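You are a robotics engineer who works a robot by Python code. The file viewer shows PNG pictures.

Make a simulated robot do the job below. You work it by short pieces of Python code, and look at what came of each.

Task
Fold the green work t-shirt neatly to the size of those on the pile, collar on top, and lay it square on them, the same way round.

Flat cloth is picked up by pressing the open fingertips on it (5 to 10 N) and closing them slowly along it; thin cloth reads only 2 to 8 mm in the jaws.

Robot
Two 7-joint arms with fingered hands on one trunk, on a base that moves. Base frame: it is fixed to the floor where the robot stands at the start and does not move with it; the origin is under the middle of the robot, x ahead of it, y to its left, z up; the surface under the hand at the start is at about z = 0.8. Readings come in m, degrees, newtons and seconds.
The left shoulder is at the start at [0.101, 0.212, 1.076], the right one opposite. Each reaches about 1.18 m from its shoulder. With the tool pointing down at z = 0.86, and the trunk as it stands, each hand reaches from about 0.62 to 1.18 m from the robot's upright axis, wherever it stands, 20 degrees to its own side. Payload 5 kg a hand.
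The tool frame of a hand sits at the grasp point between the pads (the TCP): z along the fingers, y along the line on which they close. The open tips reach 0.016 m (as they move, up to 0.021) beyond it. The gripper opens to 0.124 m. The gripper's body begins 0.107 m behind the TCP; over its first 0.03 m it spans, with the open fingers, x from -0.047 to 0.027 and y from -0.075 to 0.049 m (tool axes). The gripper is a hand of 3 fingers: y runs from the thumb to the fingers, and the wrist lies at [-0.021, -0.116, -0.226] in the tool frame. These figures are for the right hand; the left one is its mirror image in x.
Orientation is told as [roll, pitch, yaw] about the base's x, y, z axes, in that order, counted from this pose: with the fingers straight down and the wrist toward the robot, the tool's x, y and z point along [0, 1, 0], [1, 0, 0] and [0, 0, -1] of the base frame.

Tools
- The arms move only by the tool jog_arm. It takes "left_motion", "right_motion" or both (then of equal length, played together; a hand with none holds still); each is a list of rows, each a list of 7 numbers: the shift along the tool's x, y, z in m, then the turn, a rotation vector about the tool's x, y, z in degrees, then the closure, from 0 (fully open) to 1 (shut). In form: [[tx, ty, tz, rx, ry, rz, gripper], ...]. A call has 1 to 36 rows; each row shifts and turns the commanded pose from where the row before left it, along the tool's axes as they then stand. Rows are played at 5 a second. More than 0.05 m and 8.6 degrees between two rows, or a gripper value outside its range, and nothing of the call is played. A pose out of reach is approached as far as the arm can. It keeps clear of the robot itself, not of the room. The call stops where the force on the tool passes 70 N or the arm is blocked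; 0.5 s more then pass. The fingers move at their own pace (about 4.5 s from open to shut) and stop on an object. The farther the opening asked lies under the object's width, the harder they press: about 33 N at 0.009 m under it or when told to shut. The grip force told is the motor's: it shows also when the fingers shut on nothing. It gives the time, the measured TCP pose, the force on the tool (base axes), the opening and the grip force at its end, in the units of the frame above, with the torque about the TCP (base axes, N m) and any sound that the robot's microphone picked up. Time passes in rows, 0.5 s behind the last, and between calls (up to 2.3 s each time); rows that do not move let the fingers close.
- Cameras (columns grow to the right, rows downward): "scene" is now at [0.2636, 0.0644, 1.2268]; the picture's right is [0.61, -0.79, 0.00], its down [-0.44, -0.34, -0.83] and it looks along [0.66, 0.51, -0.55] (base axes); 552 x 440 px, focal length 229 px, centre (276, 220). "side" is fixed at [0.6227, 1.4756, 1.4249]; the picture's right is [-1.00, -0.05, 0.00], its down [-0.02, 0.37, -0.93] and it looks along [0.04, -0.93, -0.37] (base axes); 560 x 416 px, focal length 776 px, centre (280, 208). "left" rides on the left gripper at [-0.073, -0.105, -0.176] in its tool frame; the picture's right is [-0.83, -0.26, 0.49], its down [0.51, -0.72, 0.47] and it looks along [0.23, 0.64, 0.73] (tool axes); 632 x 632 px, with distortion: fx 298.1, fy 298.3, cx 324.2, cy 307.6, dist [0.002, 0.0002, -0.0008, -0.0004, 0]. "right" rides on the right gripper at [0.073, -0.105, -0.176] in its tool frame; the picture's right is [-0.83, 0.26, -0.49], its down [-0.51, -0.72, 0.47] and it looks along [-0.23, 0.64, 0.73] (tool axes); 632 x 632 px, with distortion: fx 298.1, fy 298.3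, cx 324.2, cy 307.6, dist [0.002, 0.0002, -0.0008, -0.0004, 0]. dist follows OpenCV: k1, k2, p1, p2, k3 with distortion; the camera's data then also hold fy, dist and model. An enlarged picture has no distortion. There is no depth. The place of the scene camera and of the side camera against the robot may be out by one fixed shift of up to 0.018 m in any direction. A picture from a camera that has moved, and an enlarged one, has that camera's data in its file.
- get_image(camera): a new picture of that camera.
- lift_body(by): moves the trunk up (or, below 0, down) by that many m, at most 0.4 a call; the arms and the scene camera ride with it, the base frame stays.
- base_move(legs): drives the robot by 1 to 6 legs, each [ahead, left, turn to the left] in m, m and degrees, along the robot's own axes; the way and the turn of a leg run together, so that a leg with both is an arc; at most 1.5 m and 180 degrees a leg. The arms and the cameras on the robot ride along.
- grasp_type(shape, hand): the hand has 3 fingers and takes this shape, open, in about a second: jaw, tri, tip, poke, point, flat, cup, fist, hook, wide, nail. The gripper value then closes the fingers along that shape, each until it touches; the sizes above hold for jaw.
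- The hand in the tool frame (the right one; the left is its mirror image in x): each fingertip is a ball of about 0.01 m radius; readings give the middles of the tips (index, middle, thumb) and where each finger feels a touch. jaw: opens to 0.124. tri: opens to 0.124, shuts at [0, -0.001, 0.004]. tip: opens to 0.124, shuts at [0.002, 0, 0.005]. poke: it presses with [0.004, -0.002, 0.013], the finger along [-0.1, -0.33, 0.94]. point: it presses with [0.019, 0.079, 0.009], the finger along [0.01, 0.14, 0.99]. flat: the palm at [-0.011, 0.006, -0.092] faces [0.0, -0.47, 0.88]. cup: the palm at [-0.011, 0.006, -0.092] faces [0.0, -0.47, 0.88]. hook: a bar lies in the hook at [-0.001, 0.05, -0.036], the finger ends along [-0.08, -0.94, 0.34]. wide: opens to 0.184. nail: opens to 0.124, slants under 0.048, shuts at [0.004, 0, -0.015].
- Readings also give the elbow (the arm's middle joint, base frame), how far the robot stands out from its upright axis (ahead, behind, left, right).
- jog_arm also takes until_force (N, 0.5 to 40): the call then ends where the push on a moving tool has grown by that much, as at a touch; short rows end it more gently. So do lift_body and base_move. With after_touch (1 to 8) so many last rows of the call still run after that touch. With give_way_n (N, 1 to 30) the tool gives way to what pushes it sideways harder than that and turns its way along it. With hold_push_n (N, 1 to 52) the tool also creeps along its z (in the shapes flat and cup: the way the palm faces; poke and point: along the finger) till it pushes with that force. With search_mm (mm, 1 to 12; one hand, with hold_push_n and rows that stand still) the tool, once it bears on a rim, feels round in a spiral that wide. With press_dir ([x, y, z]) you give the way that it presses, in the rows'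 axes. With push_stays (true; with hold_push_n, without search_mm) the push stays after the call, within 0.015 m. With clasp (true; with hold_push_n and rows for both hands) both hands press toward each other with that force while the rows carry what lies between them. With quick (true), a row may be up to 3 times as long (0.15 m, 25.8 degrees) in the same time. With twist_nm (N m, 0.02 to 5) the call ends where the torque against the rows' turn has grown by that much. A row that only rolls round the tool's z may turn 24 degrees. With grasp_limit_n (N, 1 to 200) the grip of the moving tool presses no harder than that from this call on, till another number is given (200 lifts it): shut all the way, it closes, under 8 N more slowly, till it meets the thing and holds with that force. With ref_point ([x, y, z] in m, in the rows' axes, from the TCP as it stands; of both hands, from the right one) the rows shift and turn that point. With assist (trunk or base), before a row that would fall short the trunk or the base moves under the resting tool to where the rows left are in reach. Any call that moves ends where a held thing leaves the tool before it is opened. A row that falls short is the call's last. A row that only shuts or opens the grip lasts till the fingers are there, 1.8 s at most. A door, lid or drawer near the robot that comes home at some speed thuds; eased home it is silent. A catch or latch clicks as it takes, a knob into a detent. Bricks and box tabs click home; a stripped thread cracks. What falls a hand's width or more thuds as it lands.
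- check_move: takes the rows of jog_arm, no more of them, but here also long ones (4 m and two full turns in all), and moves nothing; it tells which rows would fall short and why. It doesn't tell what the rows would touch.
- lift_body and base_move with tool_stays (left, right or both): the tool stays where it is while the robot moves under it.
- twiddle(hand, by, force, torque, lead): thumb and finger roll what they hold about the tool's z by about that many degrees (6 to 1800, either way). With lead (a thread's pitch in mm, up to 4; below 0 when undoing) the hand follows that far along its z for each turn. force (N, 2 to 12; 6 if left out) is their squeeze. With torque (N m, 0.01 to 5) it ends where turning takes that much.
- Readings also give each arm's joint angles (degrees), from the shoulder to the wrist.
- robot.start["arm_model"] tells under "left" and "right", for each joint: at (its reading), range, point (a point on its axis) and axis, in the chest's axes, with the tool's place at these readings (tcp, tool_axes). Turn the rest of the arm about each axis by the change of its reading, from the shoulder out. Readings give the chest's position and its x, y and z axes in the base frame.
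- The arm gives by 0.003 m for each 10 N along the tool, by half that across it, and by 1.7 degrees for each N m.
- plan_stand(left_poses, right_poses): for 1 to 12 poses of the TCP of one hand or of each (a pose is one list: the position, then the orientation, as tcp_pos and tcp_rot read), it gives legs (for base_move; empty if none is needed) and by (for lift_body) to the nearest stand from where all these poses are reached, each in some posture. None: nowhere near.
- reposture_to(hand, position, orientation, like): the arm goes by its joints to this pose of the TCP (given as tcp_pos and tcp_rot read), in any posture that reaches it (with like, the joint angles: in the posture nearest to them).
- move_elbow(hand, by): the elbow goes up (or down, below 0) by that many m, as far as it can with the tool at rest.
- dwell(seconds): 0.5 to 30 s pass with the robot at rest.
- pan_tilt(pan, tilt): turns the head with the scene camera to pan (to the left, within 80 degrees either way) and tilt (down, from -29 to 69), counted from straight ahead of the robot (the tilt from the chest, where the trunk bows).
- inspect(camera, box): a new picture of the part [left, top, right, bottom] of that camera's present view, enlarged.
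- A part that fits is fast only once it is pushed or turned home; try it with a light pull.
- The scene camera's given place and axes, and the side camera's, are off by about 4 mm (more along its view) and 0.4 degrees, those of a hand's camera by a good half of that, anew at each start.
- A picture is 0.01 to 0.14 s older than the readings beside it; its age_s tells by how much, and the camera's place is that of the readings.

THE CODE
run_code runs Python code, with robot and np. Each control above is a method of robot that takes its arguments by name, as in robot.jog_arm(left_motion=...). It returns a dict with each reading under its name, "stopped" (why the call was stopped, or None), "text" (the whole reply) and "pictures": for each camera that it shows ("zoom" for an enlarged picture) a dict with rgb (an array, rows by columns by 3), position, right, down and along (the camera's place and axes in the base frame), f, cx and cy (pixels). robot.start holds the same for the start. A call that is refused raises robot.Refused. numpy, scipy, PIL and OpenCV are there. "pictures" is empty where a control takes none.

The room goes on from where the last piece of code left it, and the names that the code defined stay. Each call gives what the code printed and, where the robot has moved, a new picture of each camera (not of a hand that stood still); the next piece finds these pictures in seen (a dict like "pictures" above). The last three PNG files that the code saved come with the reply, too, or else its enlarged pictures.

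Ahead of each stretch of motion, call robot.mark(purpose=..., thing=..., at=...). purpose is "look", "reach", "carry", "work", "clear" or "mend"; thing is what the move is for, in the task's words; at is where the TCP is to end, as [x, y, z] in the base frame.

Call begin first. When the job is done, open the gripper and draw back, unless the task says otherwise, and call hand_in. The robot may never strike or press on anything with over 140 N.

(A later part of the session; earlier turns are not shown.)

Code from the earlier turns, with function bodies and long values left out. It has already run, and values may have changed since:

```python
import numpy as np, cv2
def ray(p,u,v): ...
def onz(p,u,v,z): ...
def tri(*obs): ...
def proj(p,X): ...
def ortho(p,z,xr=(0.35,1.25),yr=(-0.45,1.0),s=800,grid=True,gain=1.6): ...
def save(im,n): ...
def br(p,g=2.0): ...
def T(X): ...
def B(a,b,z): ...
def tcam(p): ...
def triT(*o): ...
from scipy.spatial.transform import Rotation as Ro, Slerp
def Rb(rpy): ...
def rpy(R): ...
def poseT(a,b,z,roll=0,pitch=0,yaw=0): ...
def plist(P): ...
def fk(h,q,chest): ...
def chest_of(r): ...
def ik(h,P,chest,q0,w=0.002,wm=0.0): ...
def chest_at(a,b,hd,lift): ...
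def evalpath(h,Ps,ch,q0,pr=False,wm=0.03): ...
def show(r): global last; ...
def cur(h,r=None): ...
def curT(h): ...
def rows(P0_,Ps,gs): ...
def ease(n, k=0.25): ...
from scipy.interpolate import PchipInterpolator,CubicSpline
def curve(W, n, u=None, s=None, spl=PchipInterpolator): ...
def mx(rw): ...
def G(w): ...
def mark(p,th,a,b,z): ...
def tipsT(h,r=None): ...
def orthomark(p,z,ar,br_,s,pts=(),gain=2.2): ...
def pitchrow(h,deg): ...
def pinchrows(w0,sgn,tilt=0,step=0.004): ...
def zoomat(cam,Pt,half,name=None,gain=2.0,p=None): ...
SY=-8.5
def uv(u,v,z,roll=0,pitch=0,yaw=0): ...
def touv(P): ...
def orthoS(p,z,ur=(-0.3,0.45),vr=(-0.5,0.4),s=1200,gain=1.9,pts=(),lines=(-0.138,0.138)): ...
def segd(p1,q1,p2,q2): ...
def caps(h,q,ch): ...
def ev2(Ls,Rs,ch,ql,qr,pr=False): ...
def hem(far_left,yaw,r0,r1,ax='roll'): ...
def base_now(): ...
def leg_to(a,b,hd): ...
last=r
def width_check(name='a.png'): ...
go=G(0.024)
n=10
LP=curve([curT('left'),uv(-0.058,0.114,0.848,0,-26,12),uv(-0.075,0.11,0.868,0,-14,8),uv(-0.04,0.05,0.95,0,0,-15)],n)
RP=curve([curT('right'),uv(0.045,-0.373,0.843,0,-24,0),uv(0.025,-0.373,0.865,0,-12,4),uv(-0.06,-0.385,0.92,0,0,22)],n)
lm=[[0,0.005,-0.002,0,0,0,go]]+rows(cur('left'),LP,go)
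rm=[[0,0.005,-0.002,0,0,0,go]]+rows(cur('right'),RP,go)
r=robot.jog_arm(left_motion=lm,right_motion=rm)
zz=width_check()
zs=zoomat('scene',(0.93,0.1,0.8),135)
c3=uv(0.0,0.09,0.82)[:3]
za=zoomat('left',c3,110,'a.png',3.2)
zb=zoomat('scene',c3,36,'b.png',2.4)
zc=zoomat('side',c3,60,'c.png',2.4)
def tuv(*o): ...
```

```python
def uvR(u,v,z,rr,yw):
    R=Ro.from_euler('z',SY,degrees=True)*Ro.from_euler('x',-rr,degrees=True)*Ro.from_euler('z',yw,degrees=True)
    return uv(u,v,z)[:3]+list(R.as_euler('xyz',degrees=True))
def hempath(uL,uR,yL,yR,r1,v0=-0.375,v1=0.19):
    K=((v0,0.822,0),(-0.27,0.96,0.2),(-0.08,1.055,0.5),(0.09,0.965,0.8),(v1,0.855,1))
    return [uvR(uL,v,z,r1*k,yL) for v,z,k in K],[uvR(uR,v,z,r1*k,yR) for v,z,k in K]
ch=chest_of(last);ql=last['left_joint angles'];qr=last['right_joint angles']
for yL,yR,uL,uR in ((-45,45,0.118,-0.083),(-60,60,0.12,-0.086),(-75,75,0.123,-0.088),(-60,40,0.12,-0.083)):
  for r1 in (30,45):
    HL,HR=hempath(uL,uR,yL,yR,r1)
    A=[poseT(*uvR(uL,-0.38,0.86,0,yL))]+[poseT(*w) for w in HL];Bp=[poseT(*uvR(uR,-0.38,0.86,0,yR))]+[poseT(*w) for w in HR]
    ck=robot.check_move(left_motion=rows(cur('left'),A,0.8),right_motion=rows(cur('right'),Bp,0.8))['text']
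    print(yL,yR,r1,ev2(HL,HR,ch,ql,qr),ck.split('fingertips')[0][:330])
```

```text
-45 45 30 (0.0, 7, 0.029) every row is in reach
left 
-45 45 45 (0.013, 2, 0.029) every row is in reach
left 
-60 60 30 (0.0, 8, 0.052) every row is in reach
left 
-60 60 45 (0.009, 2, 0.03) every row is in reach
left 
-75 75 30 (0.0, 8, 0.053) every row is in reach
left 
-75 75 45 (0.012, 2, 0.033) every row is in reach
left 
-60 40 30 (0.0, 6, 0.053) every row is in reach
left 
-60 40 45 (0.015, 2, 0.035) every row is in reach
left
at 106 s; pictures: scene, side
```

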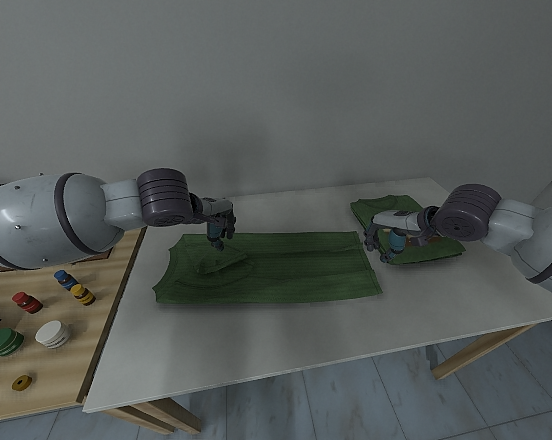

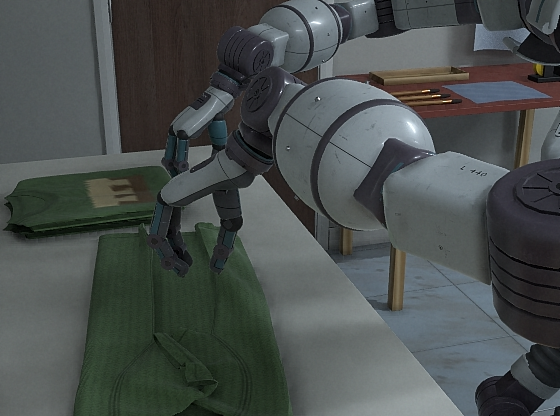

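```python
mark('reach','green work t-shirt: hem corners',0.99,-0.215,0.82)
n=17;g3=G(0.028)
LP=curve([curT('left'),uv(0.08,-0.25,0.935,0,0,-48),uv(0.118,-0.378,0.848,0,0,-60)],n)
RP=curve([curT('right'),uv(-0.085,-0.386,0.895,0,0,50),uv(-0.092,-0.386,0.853,0,0,60)],n)
lm=rows(cur('left'),LP,g3);rm=rows(cur('right'),RP,g3);print(mx(lm),mx(rm))
ck=robot.check_move(left_motion=lm,right_motion=rm)['text'];print(ck[:100])
if ck.startswith('every'):
    r=robot.jog_arm(left_motion=lm,right_motion=rm);show(r)
    pl=robot.get_image(camera='left')['pictures']['left'];pr_=robot.get_image(camera='right')['pictures']['right']
    save(orthoS(pl,0.802,(0.0,0.24),(-0.48,-0.24),2600,2.8,tipsT('left')),'a.png')
    save(orthoS(pr_,0.81,(-0.2,0.04),(-0.48,-0.24),2600,2.8,tipsT('right')),'b.png')
    zoomat('scene',uv(0.02,-0.38,0.82)[:3],50,'c.png',2.2)
```

```text
(np.float64(0.04), np.float64(4.0)) (np.float64(0.009), np.float64(3.8))
every row is in reach
left fingertips at the last pose, as now bent (base frame): [[1.01, 0.112, 0.8
stopped None t 109.8
left T [ 0.9896 -0.2126  0.8484] rot [ -0.1   0.1 -68.2] F [-0.2 -0.   0. ] w 0.0265 g 0.0 
   q [90.3, 14.9, -75.1, 70.7, 60.8, -53.2, 8.0] elb [0.82 0.32 1.09] 
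   tips [[-0.0086, 0.0231, 0.0056], [0.0158, 0.024, 0.0049], [-0.0006, -0.0241, 0.0039]]
right T [ 0.7797 -0.1896  0.8518] rot [-0.1 -0.  51.5] F [-0.6 -0.5  0.3] w 0.0269 g 0.0 
   q [91.4, 58.4, -84.8, 105.5, 95.2, -47.1, -35.1] elb [ 0.32 -0.45  1.17] 
   tips [[0.0087, 0.0235, 0.0052], [-0.0168, 0.0242, 0.0059], [0.0004, -0.0241, 0.004]]
at 110 s; pictures: scene, right, left, side, a.png, b.png, c.png
```

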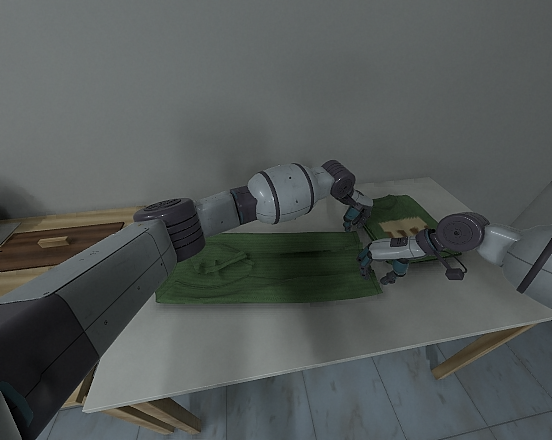

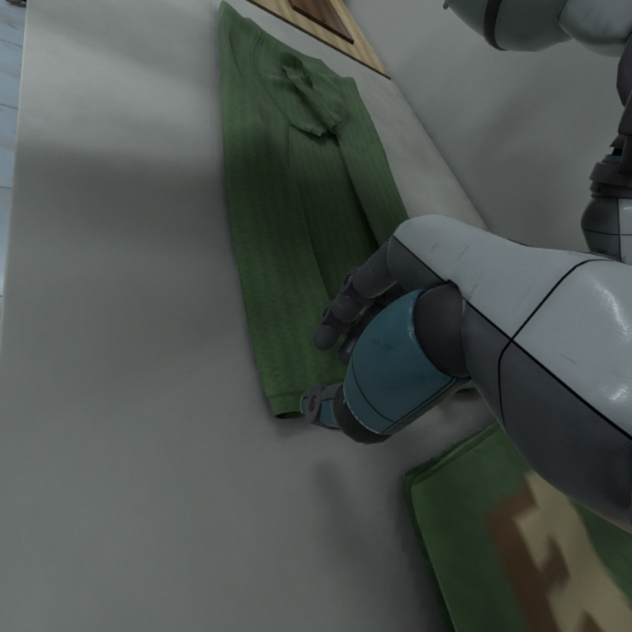

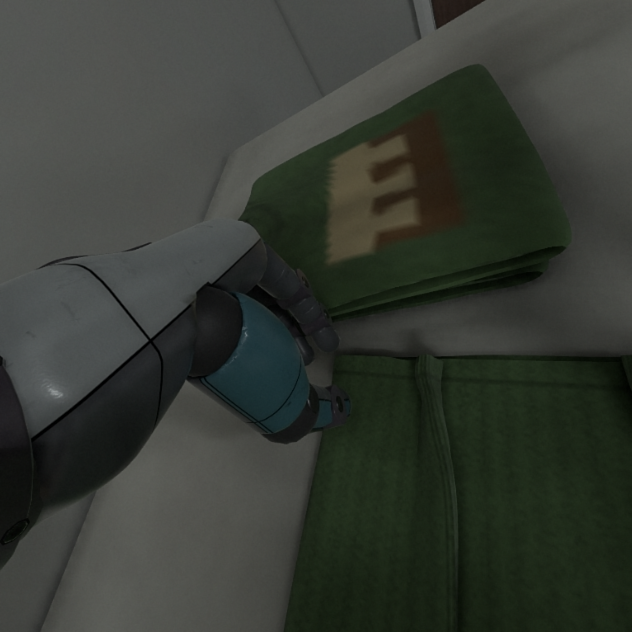

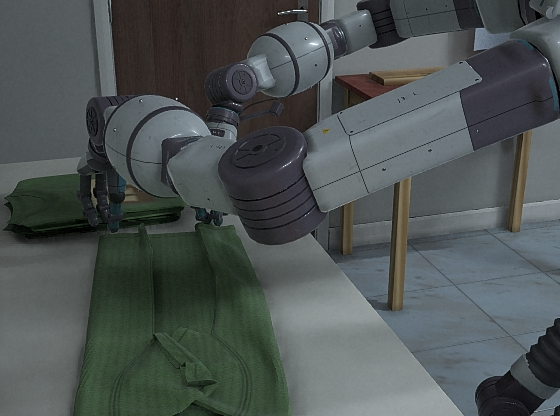

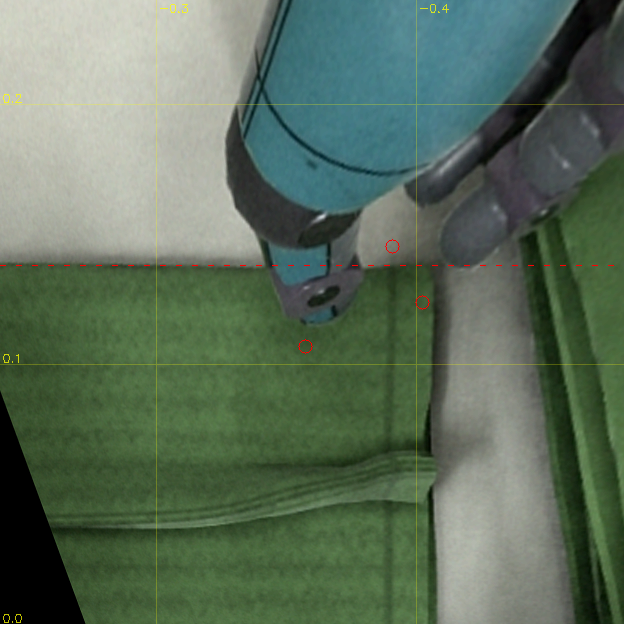

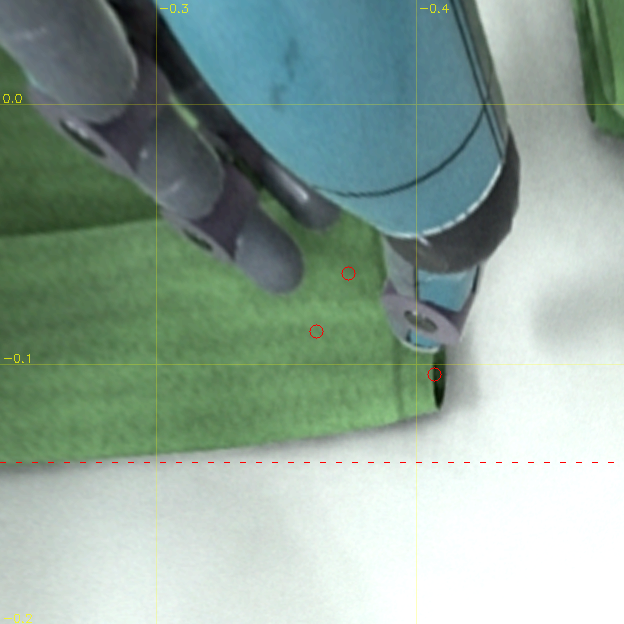

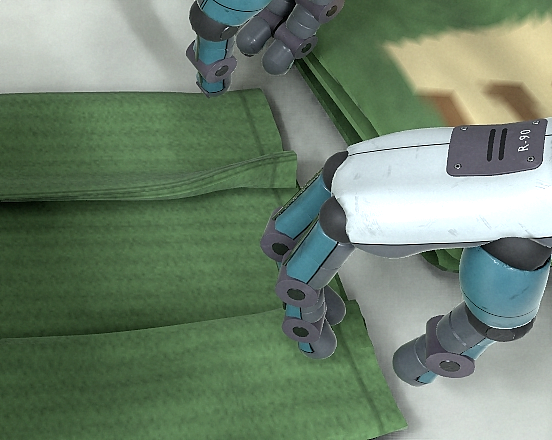

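```python
LP=curve([curT('left'),uv(0.111,-0.378,0.828,0,0,-60),uv(0.111,-0.378,0.812,0,0,-60)],6,s=np.linspace(0,1,7)[1:])
RP=curve([curT('right'),uv(-0.099,-0.382,0.832,0,0,60),uv(-0.099,-0.382,0.817,0,0,60)],6,s=np.linspace(0,1,7)[1:])
r=robot.jog_arm(left_motion=rows(cur('left'),LP,g3),right_motion=rows(cur('right'),RP,g3),until_force=2.5);show(r)
mark('work','green work t-shirt: pinch up the hem corners',0.985,-0.205,0.82)
st_=[[0,0,0,0,0,0,g3]]*4
r=robot.jog_arm(left_motion=st_+pinchrows(0.028,-1,0.8,0.0036),right_motion=st_+pinchrows(0.028,1,0.3,0.0036),hold_push_n=7,grasp_limit_n=15);show(r)
zoomat('left',uv(0.11,-0.37,0.81)[:3],100,'a.png',3);zoomat('right',uv(-0.09,-0.37,0.81)[:3],100,'b.png',3);zoomat('scene',uv(0.02,-0.38,0.82)[:3],50,'c.png',2.2);
```

```text
stopped stopped in row 6 (right hand): the force on the tool changed by as much as was asked; the commanded pose now lies on the row's line, as far along as the tool got t 112.0
left T [ 0.9807 -0.2106  0.8174] rot [ -0.1   0.  -68.7] F [-0.5  0.1  1.2] w 0.0269 g 0.1 
   q [88.0, 14.8, -75.3, 70.4, 59.4, -51.4, 7.5] elb [0.81 0.32 1.07] 
   tips [[-0.0086, 0.0231, 0.0056], [0.0158, 0.024, 0.0049], [-0.0006, -0.0241, 0.0039]]
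right T [ 0.7736 -0.1836  0.8229] rot [-0.2 -0.2 51.5] F [-0.9 -0.2  2.3] w 0.0285 g 0.0 
   q [88.8, 58.0, -85.0, 105.2, 93.3, -45.0, -35.3] elb [ 0.32 -0.45  1.15] 
   tips [[0.009, 0.0232, 0.006], [-0.0148, 0.0231, 0.0053], [0.0003, -0.025, 0.0036]]
stopped None t 115.6
left T [ 0.9765 -0.2023  0.8149] rot [ -0.4   0.1 -68.7] F [ 0.5 -1.2  8.2] w 0.0094 g 15.3 
   q [87.4, 15.8, -75.1, 71.7, 59.2, -51.6, 7.7] elb [0.81 0.33 1.07] 
   tips [[-0.008, 0.011, 0.004], [0.0149, 0.0115, 0.0023], [0.0003, -0.0091, 0.0022]]
right T [ 0.7801 -0.1751  0.82  ] rot [-0.2 -0.2 51.5] F [-0.5 -1.4  5.6] w 0.0101 g 15.6 
   q [88.5, 56.8, -84.9, 104.7, 92.3, -44.8, -34.3] elb [ 0.33 -0.45  1.15] 
   tips [[0.0081, 0.0092, 0.0033], [-0.0147, 0.0107, 0.0022], [-0.0005, -0.0074, -0.0003]]
at 116 s; pictures: scene, right, left, side, a.png, b.png, c.png
```

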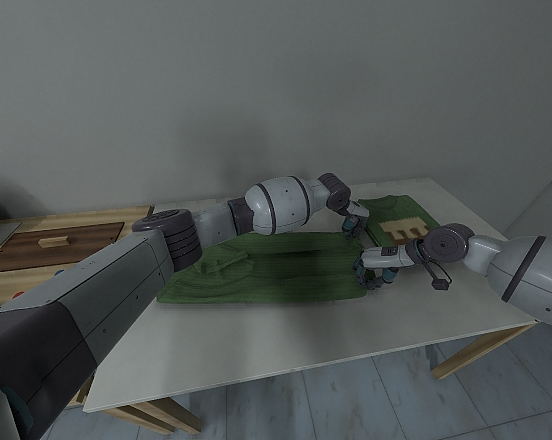

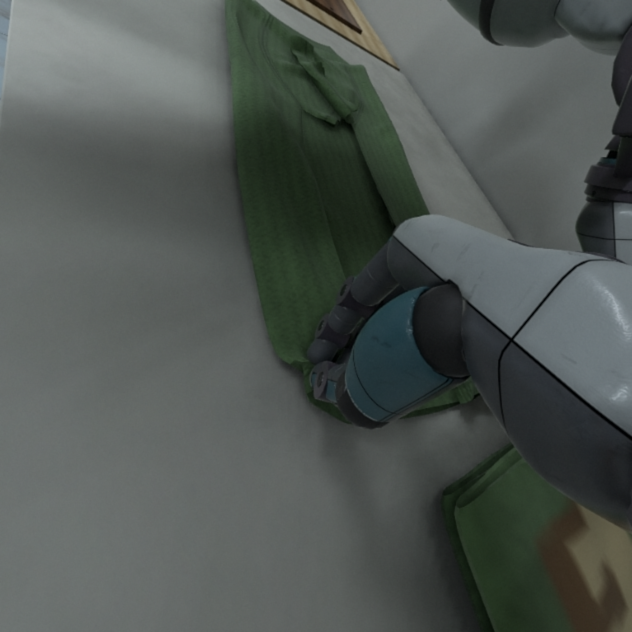

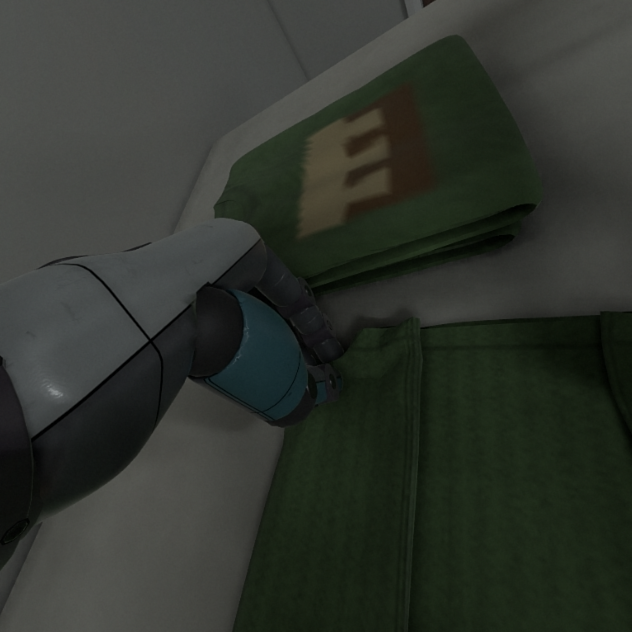

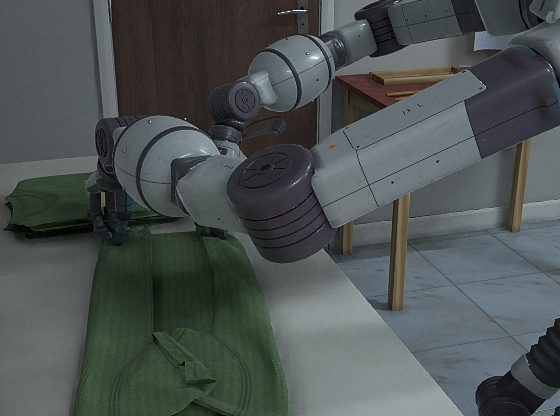

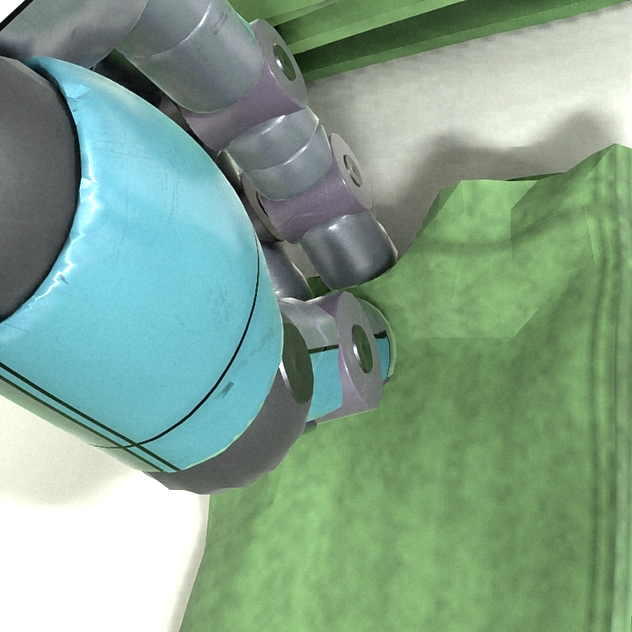

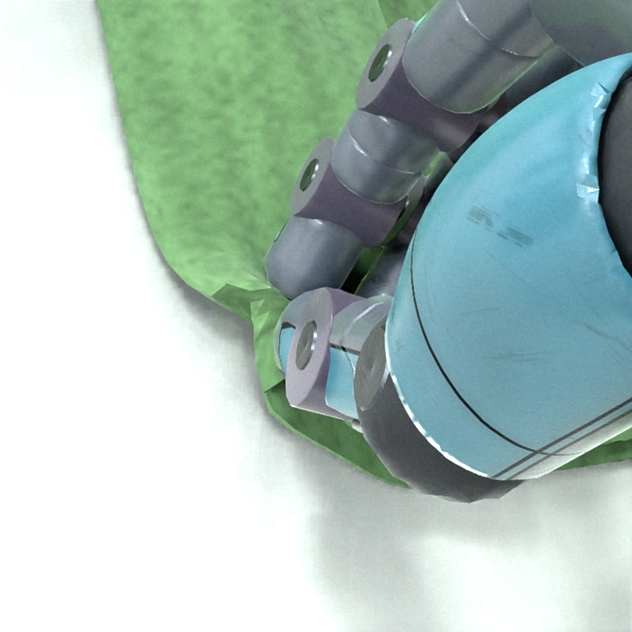

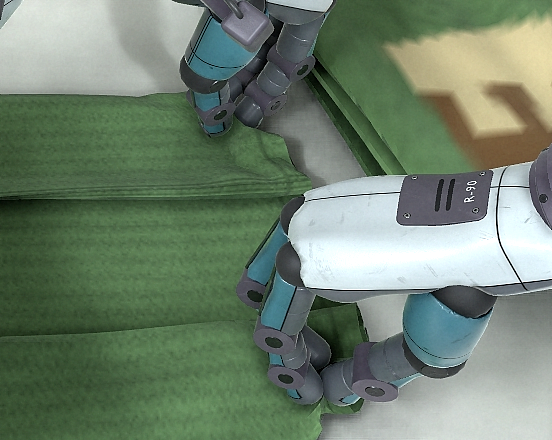

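```python
mark('work','green work t-shirt: fold the hem up to the shoulders',0.96,0.37,0.85)
def curveR(K,n,u=None,s=None,spl=CubicSpline):
    # K rows: (u,v,z,rr,yw)
    K=np.array(K,float)
    if u is None:
        d=np.linalg.norm(np.diff(K[:,:3],axis=0),axis=1)+1e-6;u=np.r_[0,np.cumsum(d)]/d.sum()
    f=spl(u,K,axis=0);return [poseT(*uvR(*w)) for w in f(ease(n) if s is None else s)]
n=16
KL=[(0.105,-0.370,0.816,0,-60),(0.103,-0.335,0.89,3,-60),(0.103,-0.24,0.99,12,-60),(0.103,-0.11,1.05,21,-60)]
KR=[(-0.0934,-0.372,0.821,0,60),(-0.091,-0.337,0.895,3,60),(-0.091,-0.242,0.995,12,60),(-0.091,-0.112,1.055,21,60)]
LP=curveR(KL,n);RP=curveR(KR,n)
lm=rows(cur('left'),LP,1);rm=rows(cur('right'),RP,1);print(mx(lm),mx(rm))
KL2=[KL[-1],(0.103,0.0,1.02,29,-60),(0.103,0.11,0.94,38,-60),(0.103,0.18,0.865,45,-60)]
KR2=[KR[-1],(-0.091,0.0,1.025,29,60),(-0.091,0.11,0.945,38,60),(-0.091,0.18,0.87,45,60)]
ck=robot.check_move(left_motion=rows(cur('left'),LP+curveR(KL2,14),1),right_motion=rows(cur('right'),RP+curveR(KR2,14),1))['text'];print(ck[:300])
if ck.startswith('every'):
    r=robot.jog_arm(left_motion=lm,right_motion=rm);show(r)
    zoomat('scene',uv(0.0,-0.11,0.92)[:3],90,'c.png',2.2);zoomat('side',uv(0.0,-0.11,0.92)[:3],170,'b.png',2.2)
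```

```text
(np.float64(0.031), np.float64(2.2)) (np.float64(0.031), np.float64(2.2))
every row is in reach
left fingertips at the last pose, as now bent (base frame): [[0.88, 0.666, 0.873], [0.898, 0.678, 0.866], [0.873, 0.682, 0.859]]
right fingertips at the last pose, as now bent (base frame): [[0.684, 0.646, 0.854], [0.706, 0.643, 0.862], [0.686, 0.635, 0.869]]
stopped stopped in row 5 (right hand): the held thing left the tool; the commanded pose is now the measured one t 117.3
left T [ 0.9797 -0.1743  0.8747] rot [ -0.8  -1.7 -68.5] F [-0.  -0.1 -0.2] w 0.009 g 15.0 
   q [88.8, 21.0, -72.2, 80.0, 60.1, -54.9, 9.8] elb [0.82 0.37 1.09] 
   tips [[-0.0091, 0.0107, 0.0042], [0.0149, 0.0115, 0.0023], [-0.001, -0.0093, 0.0018]]
right T [ 0.7872 -0.1486  0.8809] rot [-1.   2.5 51.4] F [-0.7 -0.7  0.1] w 0.0 g 8.1 
   q [94.2, 55.4, -84.8, 109.6, 88.2, -50.7, -24.3] elb [ 0.35 -0.45  1.17] 
   tips [[0.0087, 0.0069, 0.0047], [-0.0151, 0.0063, 0.0045], [-0.0006, -0.0075, 0.0026]]
at 118 s; pictures: scene, right, left, side, c.png, b.png
```

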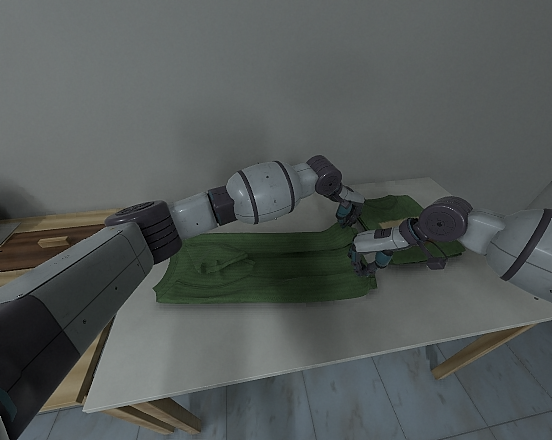

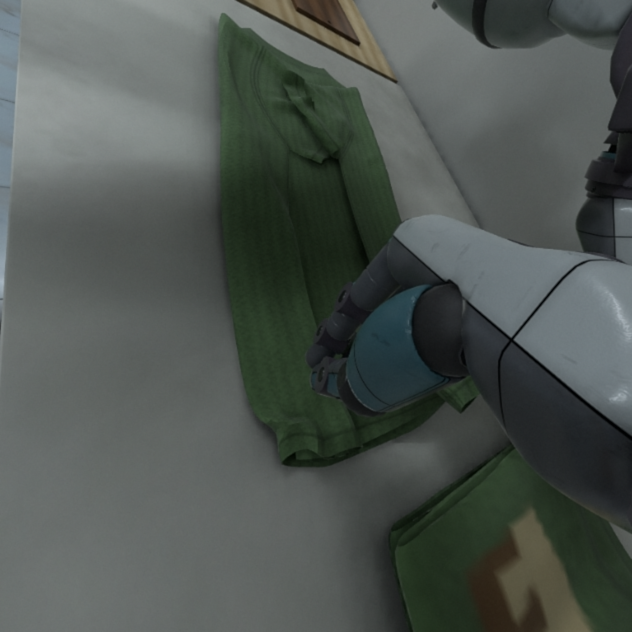

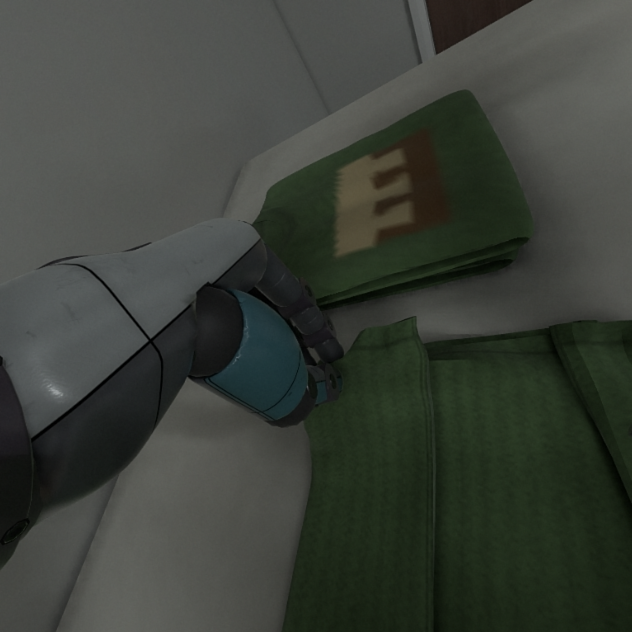

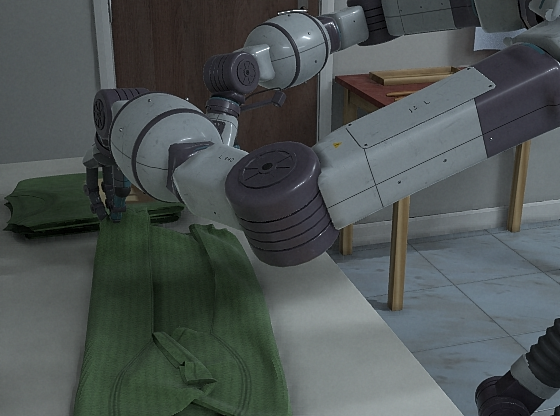

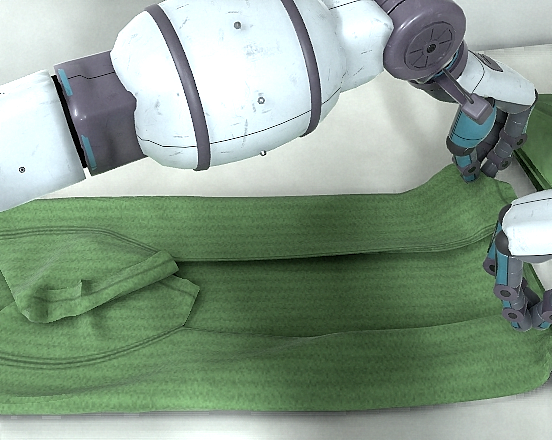

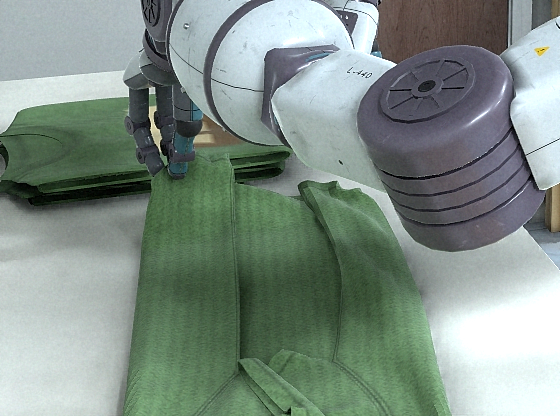

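```python
cc=uv(-0.1,-0.38,0.815)[:3]
za=zoomat('right',cc,75,'a.png',3);zb=zoomat('scene',cc,28,'b.png',2.4)
pr_=robot.get_image(camera='right')['pictures']['right']
save(orthoS(pr_,0.812,(-0.2,0.04),(-0.48,-0.24),2600,2.8,tipsT('right')),'c.png')
```

```text
at 118 s; pictures: a.png, b.png, c.png
```

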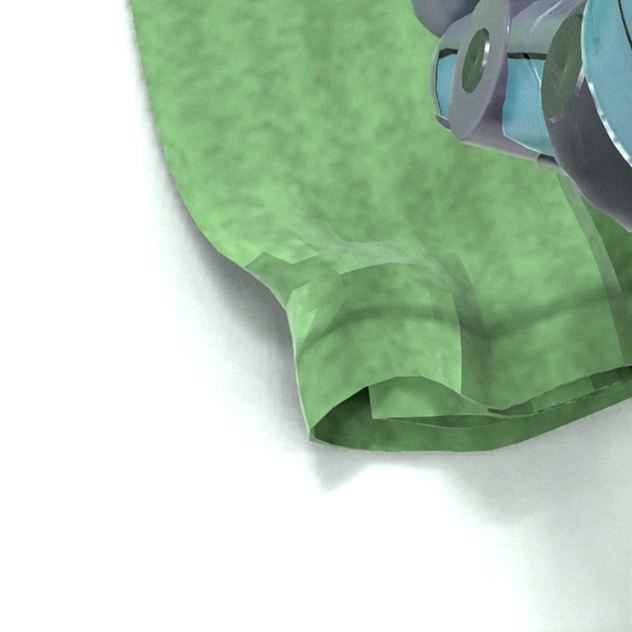

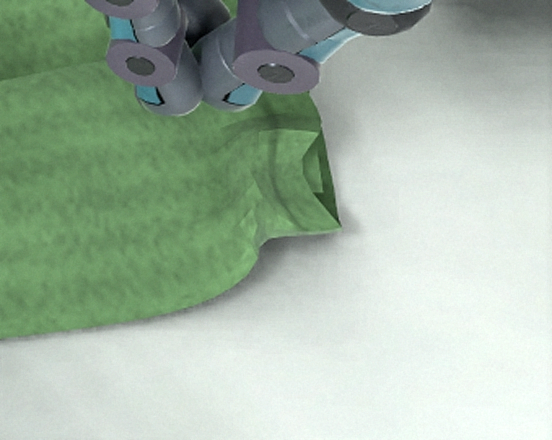

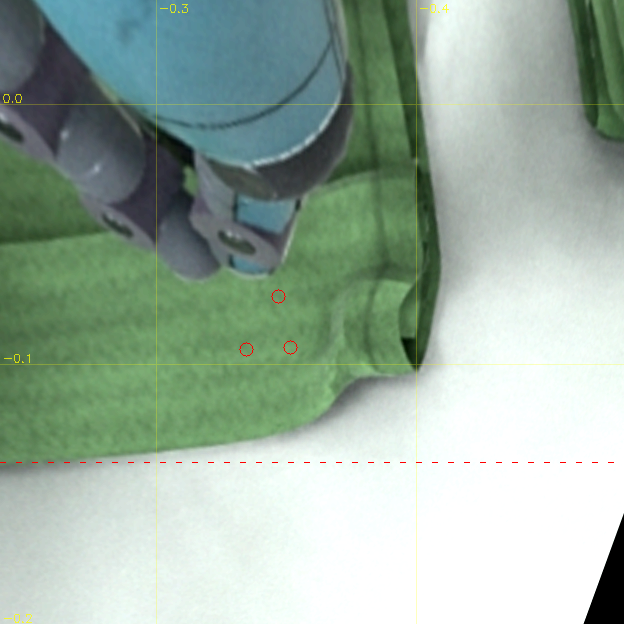

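```python
mark('mend','green work t-shirt: grip the near hem corner again',0.78,-0.18,0.82)
g4=G(0.04)
n=9
RP=curve([curT('right'),uv(-0.093,-0.372,0.866,0,0,33),uv(-0.093,-0.376,0.842,0,0,25)],n)
KL=[(0.103,-0.345,0.875,3,-60),(0.103,-0.24,0.99,12,-60),(0.103,-0.11,1.05,21,-60),(0.103,0.0,1.02,29,-60),(0.103,0.11,0.94,38,-60),(0.103,0.18,0.865,45,-60)]
KR=[(-0.091,-0.345,0.875,3,28),(-0.091,-0.24,0.99,12,35),(-0.091,-0.11,1.05,21,40),(-0.091,0.0,1.02,29,40),(-0.091,0.11,0.94,38,40),(-0.091,0.18,0.865,45,40)]
ck=robot.check_move(left_motion=rows(cur('left'),[cur('left')]*n+[poseT(*uvR(*w)) for w in KL],1),right_motion=rows(cur('right'),RP+[poseT(*uvR(*w)) for w in KR],1))['text'];print(ck[:300])
if ck.startswith('every'):
    gs=1+(g4-1)*np.minimum(1,np.arange(1,n+1)/7)
    r=robot.jog_arm(right_motion=rows(cur('right'),RP,gs));show(r)
    za=zoomat('right',cc,85,'a.png',3);zb=zoomat('scene',cc,28,'b.png',2.4)
    pr_=robot.get_image(camera='right')['pictures']['right']
    save(orthoS(pr_,0.812,(-0.2,0.04),(-0.48,-0.24),2600,2.8,tipsT('right')),'c.png')
```

```text
every row is in reach
left fingertips at the last pose, as now bent (base frame): [[0.878, 0.665, 0.872], [0.898, 0.678, 0.865], [0.872, 0.681, 0.858]]
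right fingertips at the last pose, as now bent (base frame): [[0.687, 0.645, 0.854], [0.703, 0.635, 0.868], [0.685, 0.635, 0.866]]
stopped None t 119.8
left T [ 0.9795 -0.1731  0.8754] rot [ -0.8  -1.7 -68.4] F [-0.2  0.1 -0.1] w 0.009 g 14.8 
   q [88.8, 21.0, -72.2, 80.1, 60.0, -55.0, 9.8] elb [0.82 0.37 1.09] 
   tips [[-0.0091, 0.0107, 0.0042], [0.0149, 0.0115, 0.0023], [-0.001, -0.0093, 0.0018]]
right T [ 0.78   -0.1778  0.8425] rot [-0.2  0.2 16.5] F [-0.4 -0.4  0.1] w 0.0371 g 0.1 
   q [87.3, 59.9, -83.9, 116.1, 54.7, -46.4, 26.0] elb [ 0.3  -0.45  1.15] 
   tips [[0.009, 0.0284, 0.0044], [-0.0148, 0.0297, 0.0053], [-0.0001, -0.0303, 0.0039]]
at 120 s; pictures: scene, right, side, a.png, b.png, c.png
```

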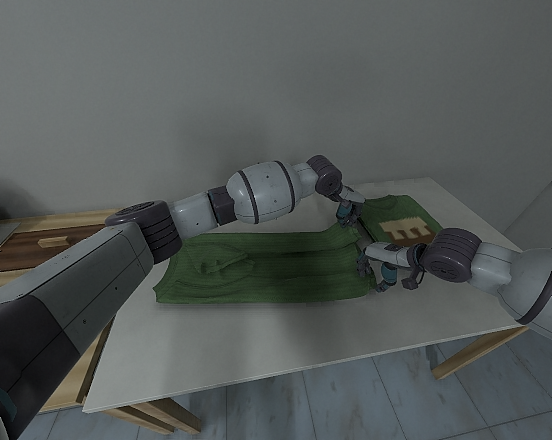

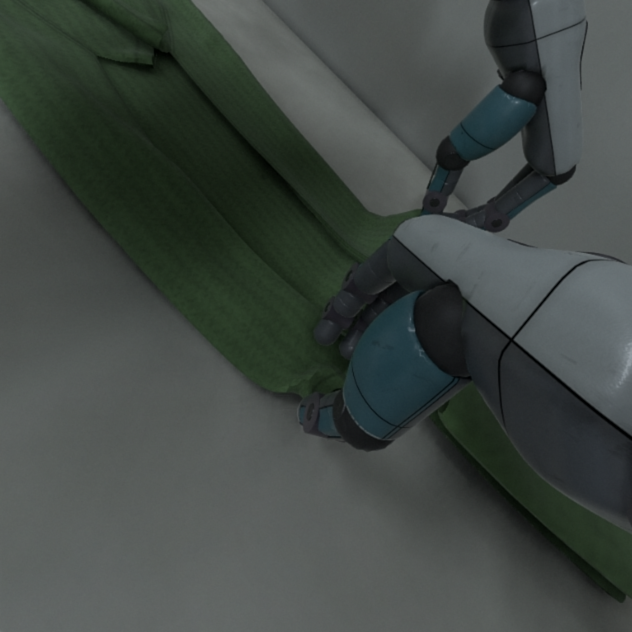

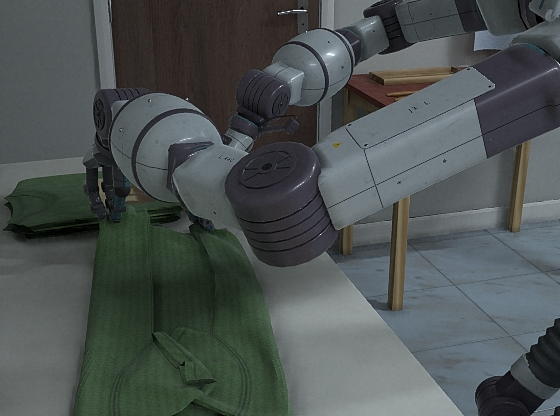

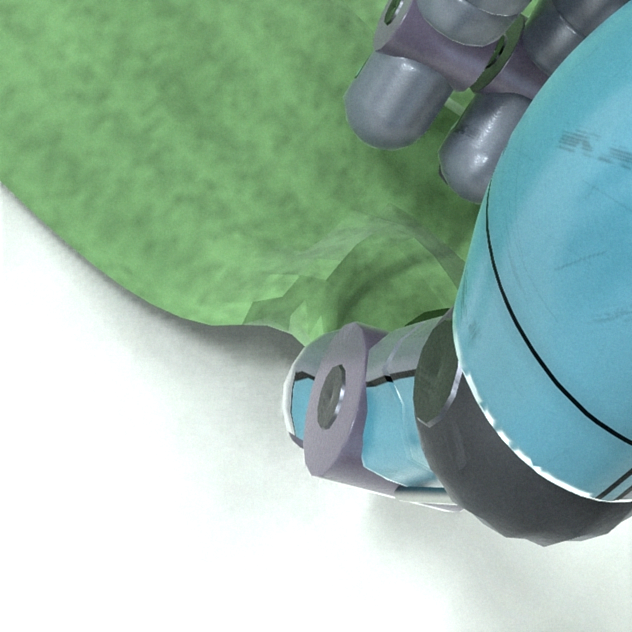

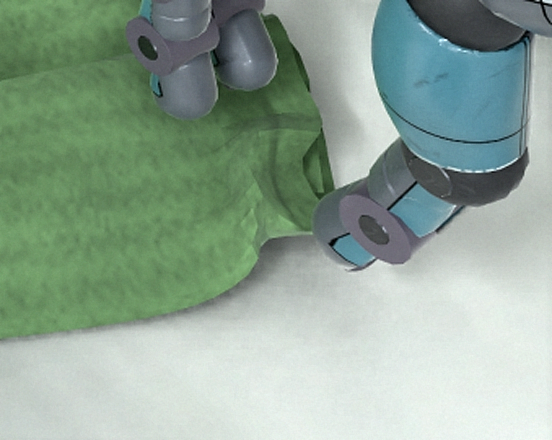

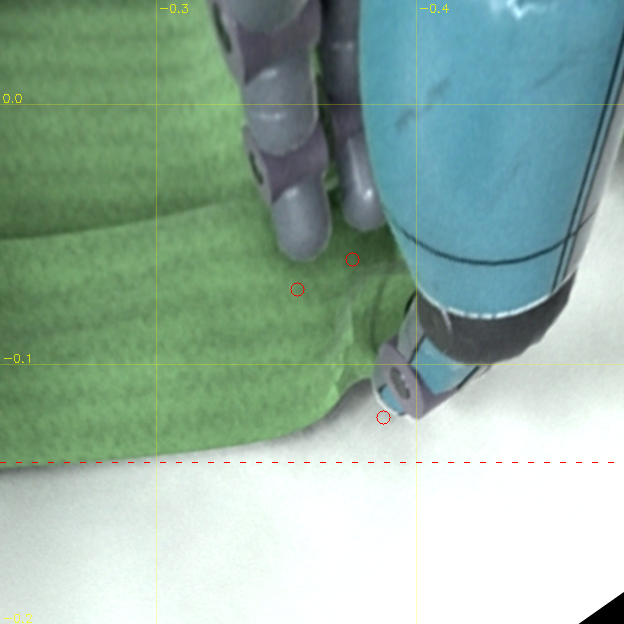

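```python
RP=curve([curT('right'),uv(-0.089,-0.372,0.828,0,-1.5,25),uv(-0.089,-0.372,0.815,0,-1.5,25)],5,s=np.linspace(0,1,6)[1:])
r=robot.jog_arm(right_motion=rows(cur('right'),RP,g4),until_force=2.5);show(r)
r=robot.jog_arm(right_motion=[[0,0,0,0,0,0,g4]]*2+pinchrows(0.04,0.55,0,0.004),hold_push_n=6,grasp_limit_n=20);show(r)
zoomat('right',cc,85,'a.png',3)
c=curT('right');w=touv(c)
RP=curveR([(w[0],w[1],c[2],0,25),(w[0]-0.002,-0.36,0.85,1,26),(-0.086,-0.342,0.881,3,28)],7)
r=robot.jog_arm(right_motion=rows(cur('right'),RP,1));show(r)
zoomat('right',uv(-0.08,-0.34,0.86)[:3],120,'b.png',3);zoomat('scene',uv(0.0,-0.33,0.85)[:3],46,'c.png',2.4);
```

```text
stopped stopped in row 5 (right hand): the force on the tool changed by as much as was asked; the commanded pose now lies on the row's line, as far along as the tool got t 121.5
left T [ 0.9794 -0.1732  0.8751] rot [ -0.8  -1.7 -68.4] F [-0.1 -0.2 -0.2] w 0.009 g 15.4 
   q [88.8, 21.0, -72.2, 80.1, 60.0, -55.0, 9.8] elb [0.82 0.37 1.09] 
   tips [[-0.0091, 0.0107, 0.0042], [0.0149, 0.0115, 0.0023], [-0.001, -0.0093, 0.0018]]
right T [ 0.7842 -0.1756  0.8248] rot [ 0.2 -1.5 16.5] F [-1.1 -0.1  1.5] w 0.039 g 0.1 
   q [84.9, 59.5, -83.5, 115.0, 52.1, -43.4, 26.6] elb [ 0.3  -0.45  1.14] 
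   tips [[0.0087, 0.0297, 0.0051], [-0.0145, 0.0295, 0.0053], [-0.0001, -0.0303, 0.0039]]
stopped None t 125.0
left T [ 0.9788 -0.1732  0.8758] rot [ -0.8  -1.7 -68.4] F [-0.2 -0.2 -0.1] w 0.009 g 15.0 
   q [88.8, 21.0, -72.2, 80.1, 60.0, -55.0, 9.8] elb [0.82 0.37 1.09] 
   tips [[-0.0091, 0.0107, 0.0042], [0.0149, 0.0115, 0.0023], [-0.001, -0.0093, 0.0018]]
right T [ 0.7935 -0.1731  0.8202] rot [ 0.1 -1.7 16.5] F [-2.6 -1.2  7. ] w 0.0109 g 20.4 
   q [84.6, 58.2, -83.3, 113.6, 51.9, -43.3, 26.5] elb [ 0.31 -0.45  1.14] 
   tips [[0.0077, 0.0126, 0.0031], [-0.0149, 0.0115, 0.0032], [0.0019, -0.0074, -0.0001]]
stopped None t 126.8
left T [ 0.9794 -0.1735  0.8754] rot [ -0.8  -1.7 -68.4] F [-0.1 -0.1 -0.2] w 0.009 g 14.9 
   q [88.8, 21.0, -72.2, 80.1, 60.0, -55.0, 9.8] elb [0.82 0.37 1.09] 
   tips [[-0.0091, 0.0107, 0.0042], [0.0149, 0.0115, 0.0023], [-0.001, -0.0093, 0.0018]]
right T [ 0.7924 -0.1464  0.8787] rot [-2.4  1.4 19.4] F [-0.4 -0.9 -0.2] w 0.0082 g 20.2 
   q [89.5, 56.5, -81.8, 118.2, 55.3, -53.2, 25.5] elb [ 0.33 -0.45  1.15] 
   tips [[0.0097, 0.0121, 0.0044], [-0.0157, 0.0087, 0.0023], [0.0022, -0.0071, 0.0013]]
at 127 s; pictures: scene, right, side, a.png, b.png, c.png
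```

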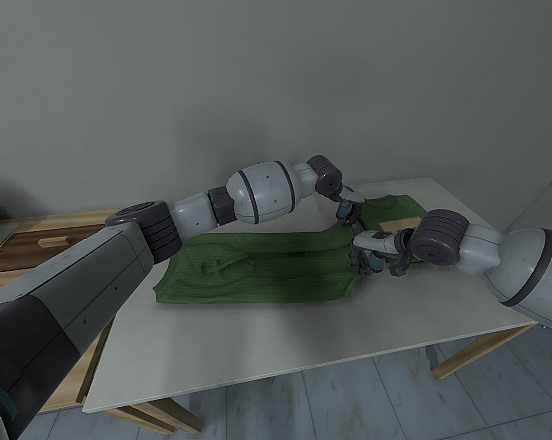

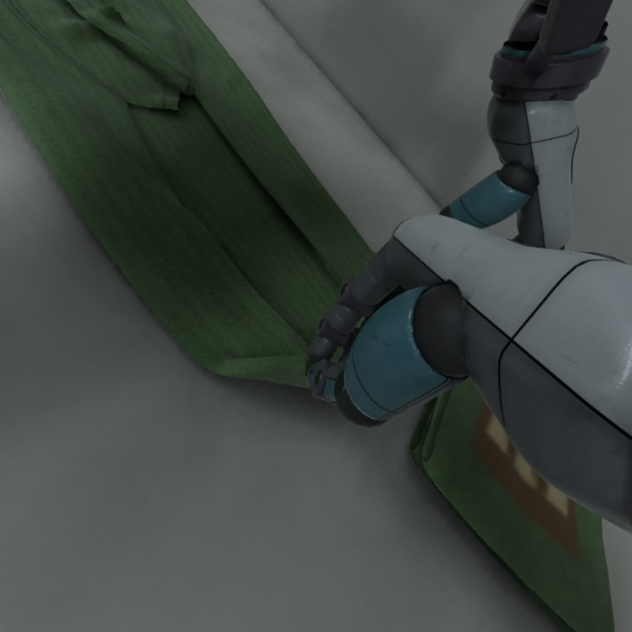

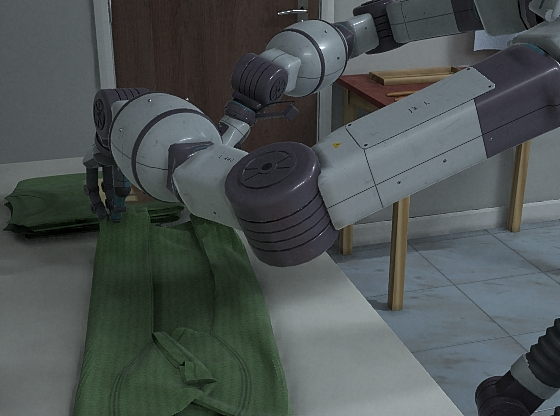

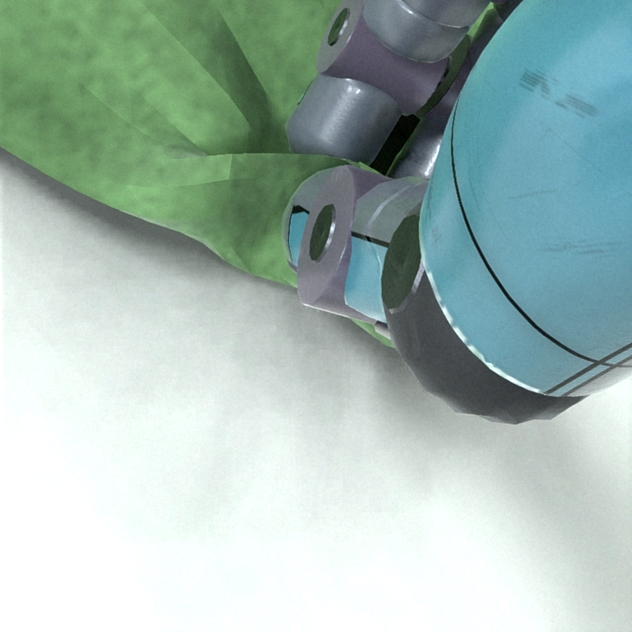

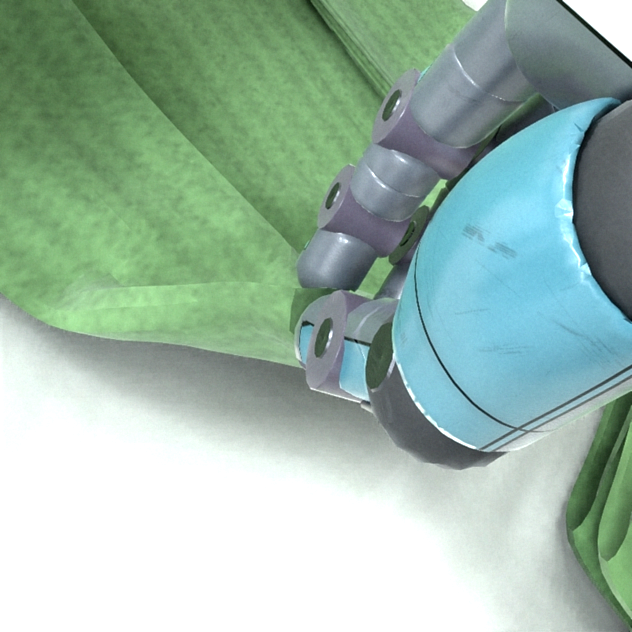

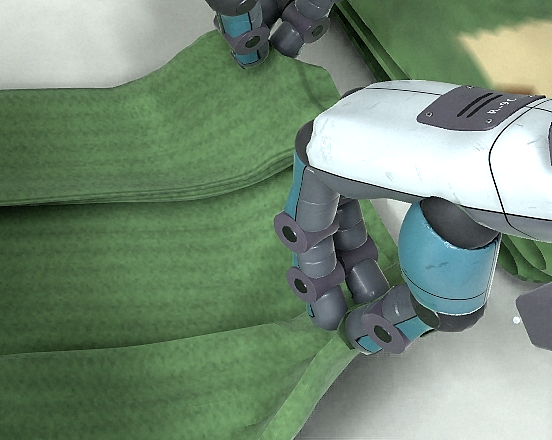

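```python
mark('work','green work t-shirt: fold the hem up to the shoulders',0.96,0.37,0.85)
wl=touv(curT('left'));wr=touv(curT('right'));print(wl,wr)
n=32
KL=[(wl[0],wl[1],0.875,3,-60),(0.103,-0.24,0.985,12,-60),(0.103,-0.10,1.045,22,-60),(0.103,0.01,1.01,30,-60),(0.103,0.11,0.935,38,-60),(0.103,0.175,0.868,45,-60)]
KR=[(wr[0],wr[1],0.879,3,28),(-0.081,-0.24,0.989,12,31),(-0.081,-0.10,1.049,22,34),(-0.081,0.01,1.014,30,35),(-0.081,0.11,0.939,38,35),(-0.081,0.175,0.872,45,35)]
s=ease(n,0.18);d=np.linalg.norm(np.diff(np.array(KL)[:,:3],axis=0),axis=1);u_=np.r_[0,np.cumsum(d)]/d.sum()
LP=curveR(KL,n,u_,s);RP=curveR(KR,n,u_,s)
lm=rows(cur('left'),LP,1);rm=rows(cur('right'),RP,1);print(mx(lm),mx(rm))
ck=robot.check_move(left_motion=lm,right_motion=rm)['text'];print(ck[:300])
if ck.startswith('every'):
    r=robot.jog_arm(left_motion=lm,right_motion=rm);show(r)
    zs=zoomat('scene',uv(0,0.08,0.82)[:3],90,'b.png',2.2);save(orthoS(zs,0.815,(-0.25,0.3),(-0.25,0.4),1400),'a.png')
    zoomat('side',uv(0.0,0.0,0.83)[:3],150,'c.png',2.2)
```

```text
[ 0.10346859 -0.34096995] [-0.0854881  -0.34178357]
(np.float64(0.026), np.float64(1.7)) (np.float64(0.026), np.float64(1.7))
every row is in reach
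left fingertips at the last pose, as now bent (base frame): [[0.88, 0.66, 0.875], [0.899, 0.673, 0.867], [0.874, 0.676, 0.861]]
right fingertips at the last pose, as now bent (base frame): [[0.702, 0.644, 0.858], [0.716, 0.632, 0.874], [0.692, 0.633, 0.872]]
stopped None t 134.1
left T [1.0557 0.3377 0.8678] rot [-26.5 -37.8 -59.2] F [ 0.1 -1.1 -0.1] w 0.009 g 14.9 
   q [43.7, 57.8, -24.7, 77.0, 142.7, -56.3, -71.4] elb [0.64 0.72 1.03] 
   tips [[-0.0091, 0.0107, 0.0042], [0.0149, 0.0115, 0.0023], [-0.001, -0.0076, 0.0003]]
right T [0.8726 0.3642 0.8709] rot [-39.5  23.8  17.9] F [-0.7 -2.9  1.1] w 0.0082 g 19.6 
   q [93.0, -21.9, -94.7, 76.0, 37.5, -105.2, 34.4] elb [0.67 0.05 1.11] 
   tips [[0.0097, 0.0121, 0.0044], [-0.0157, 0.0087, 0.0023], [0.0022, -0.0071, 0.0013]]
at 137 s; pictures: scene, right, left, side, b.png, a.png, c.png
```

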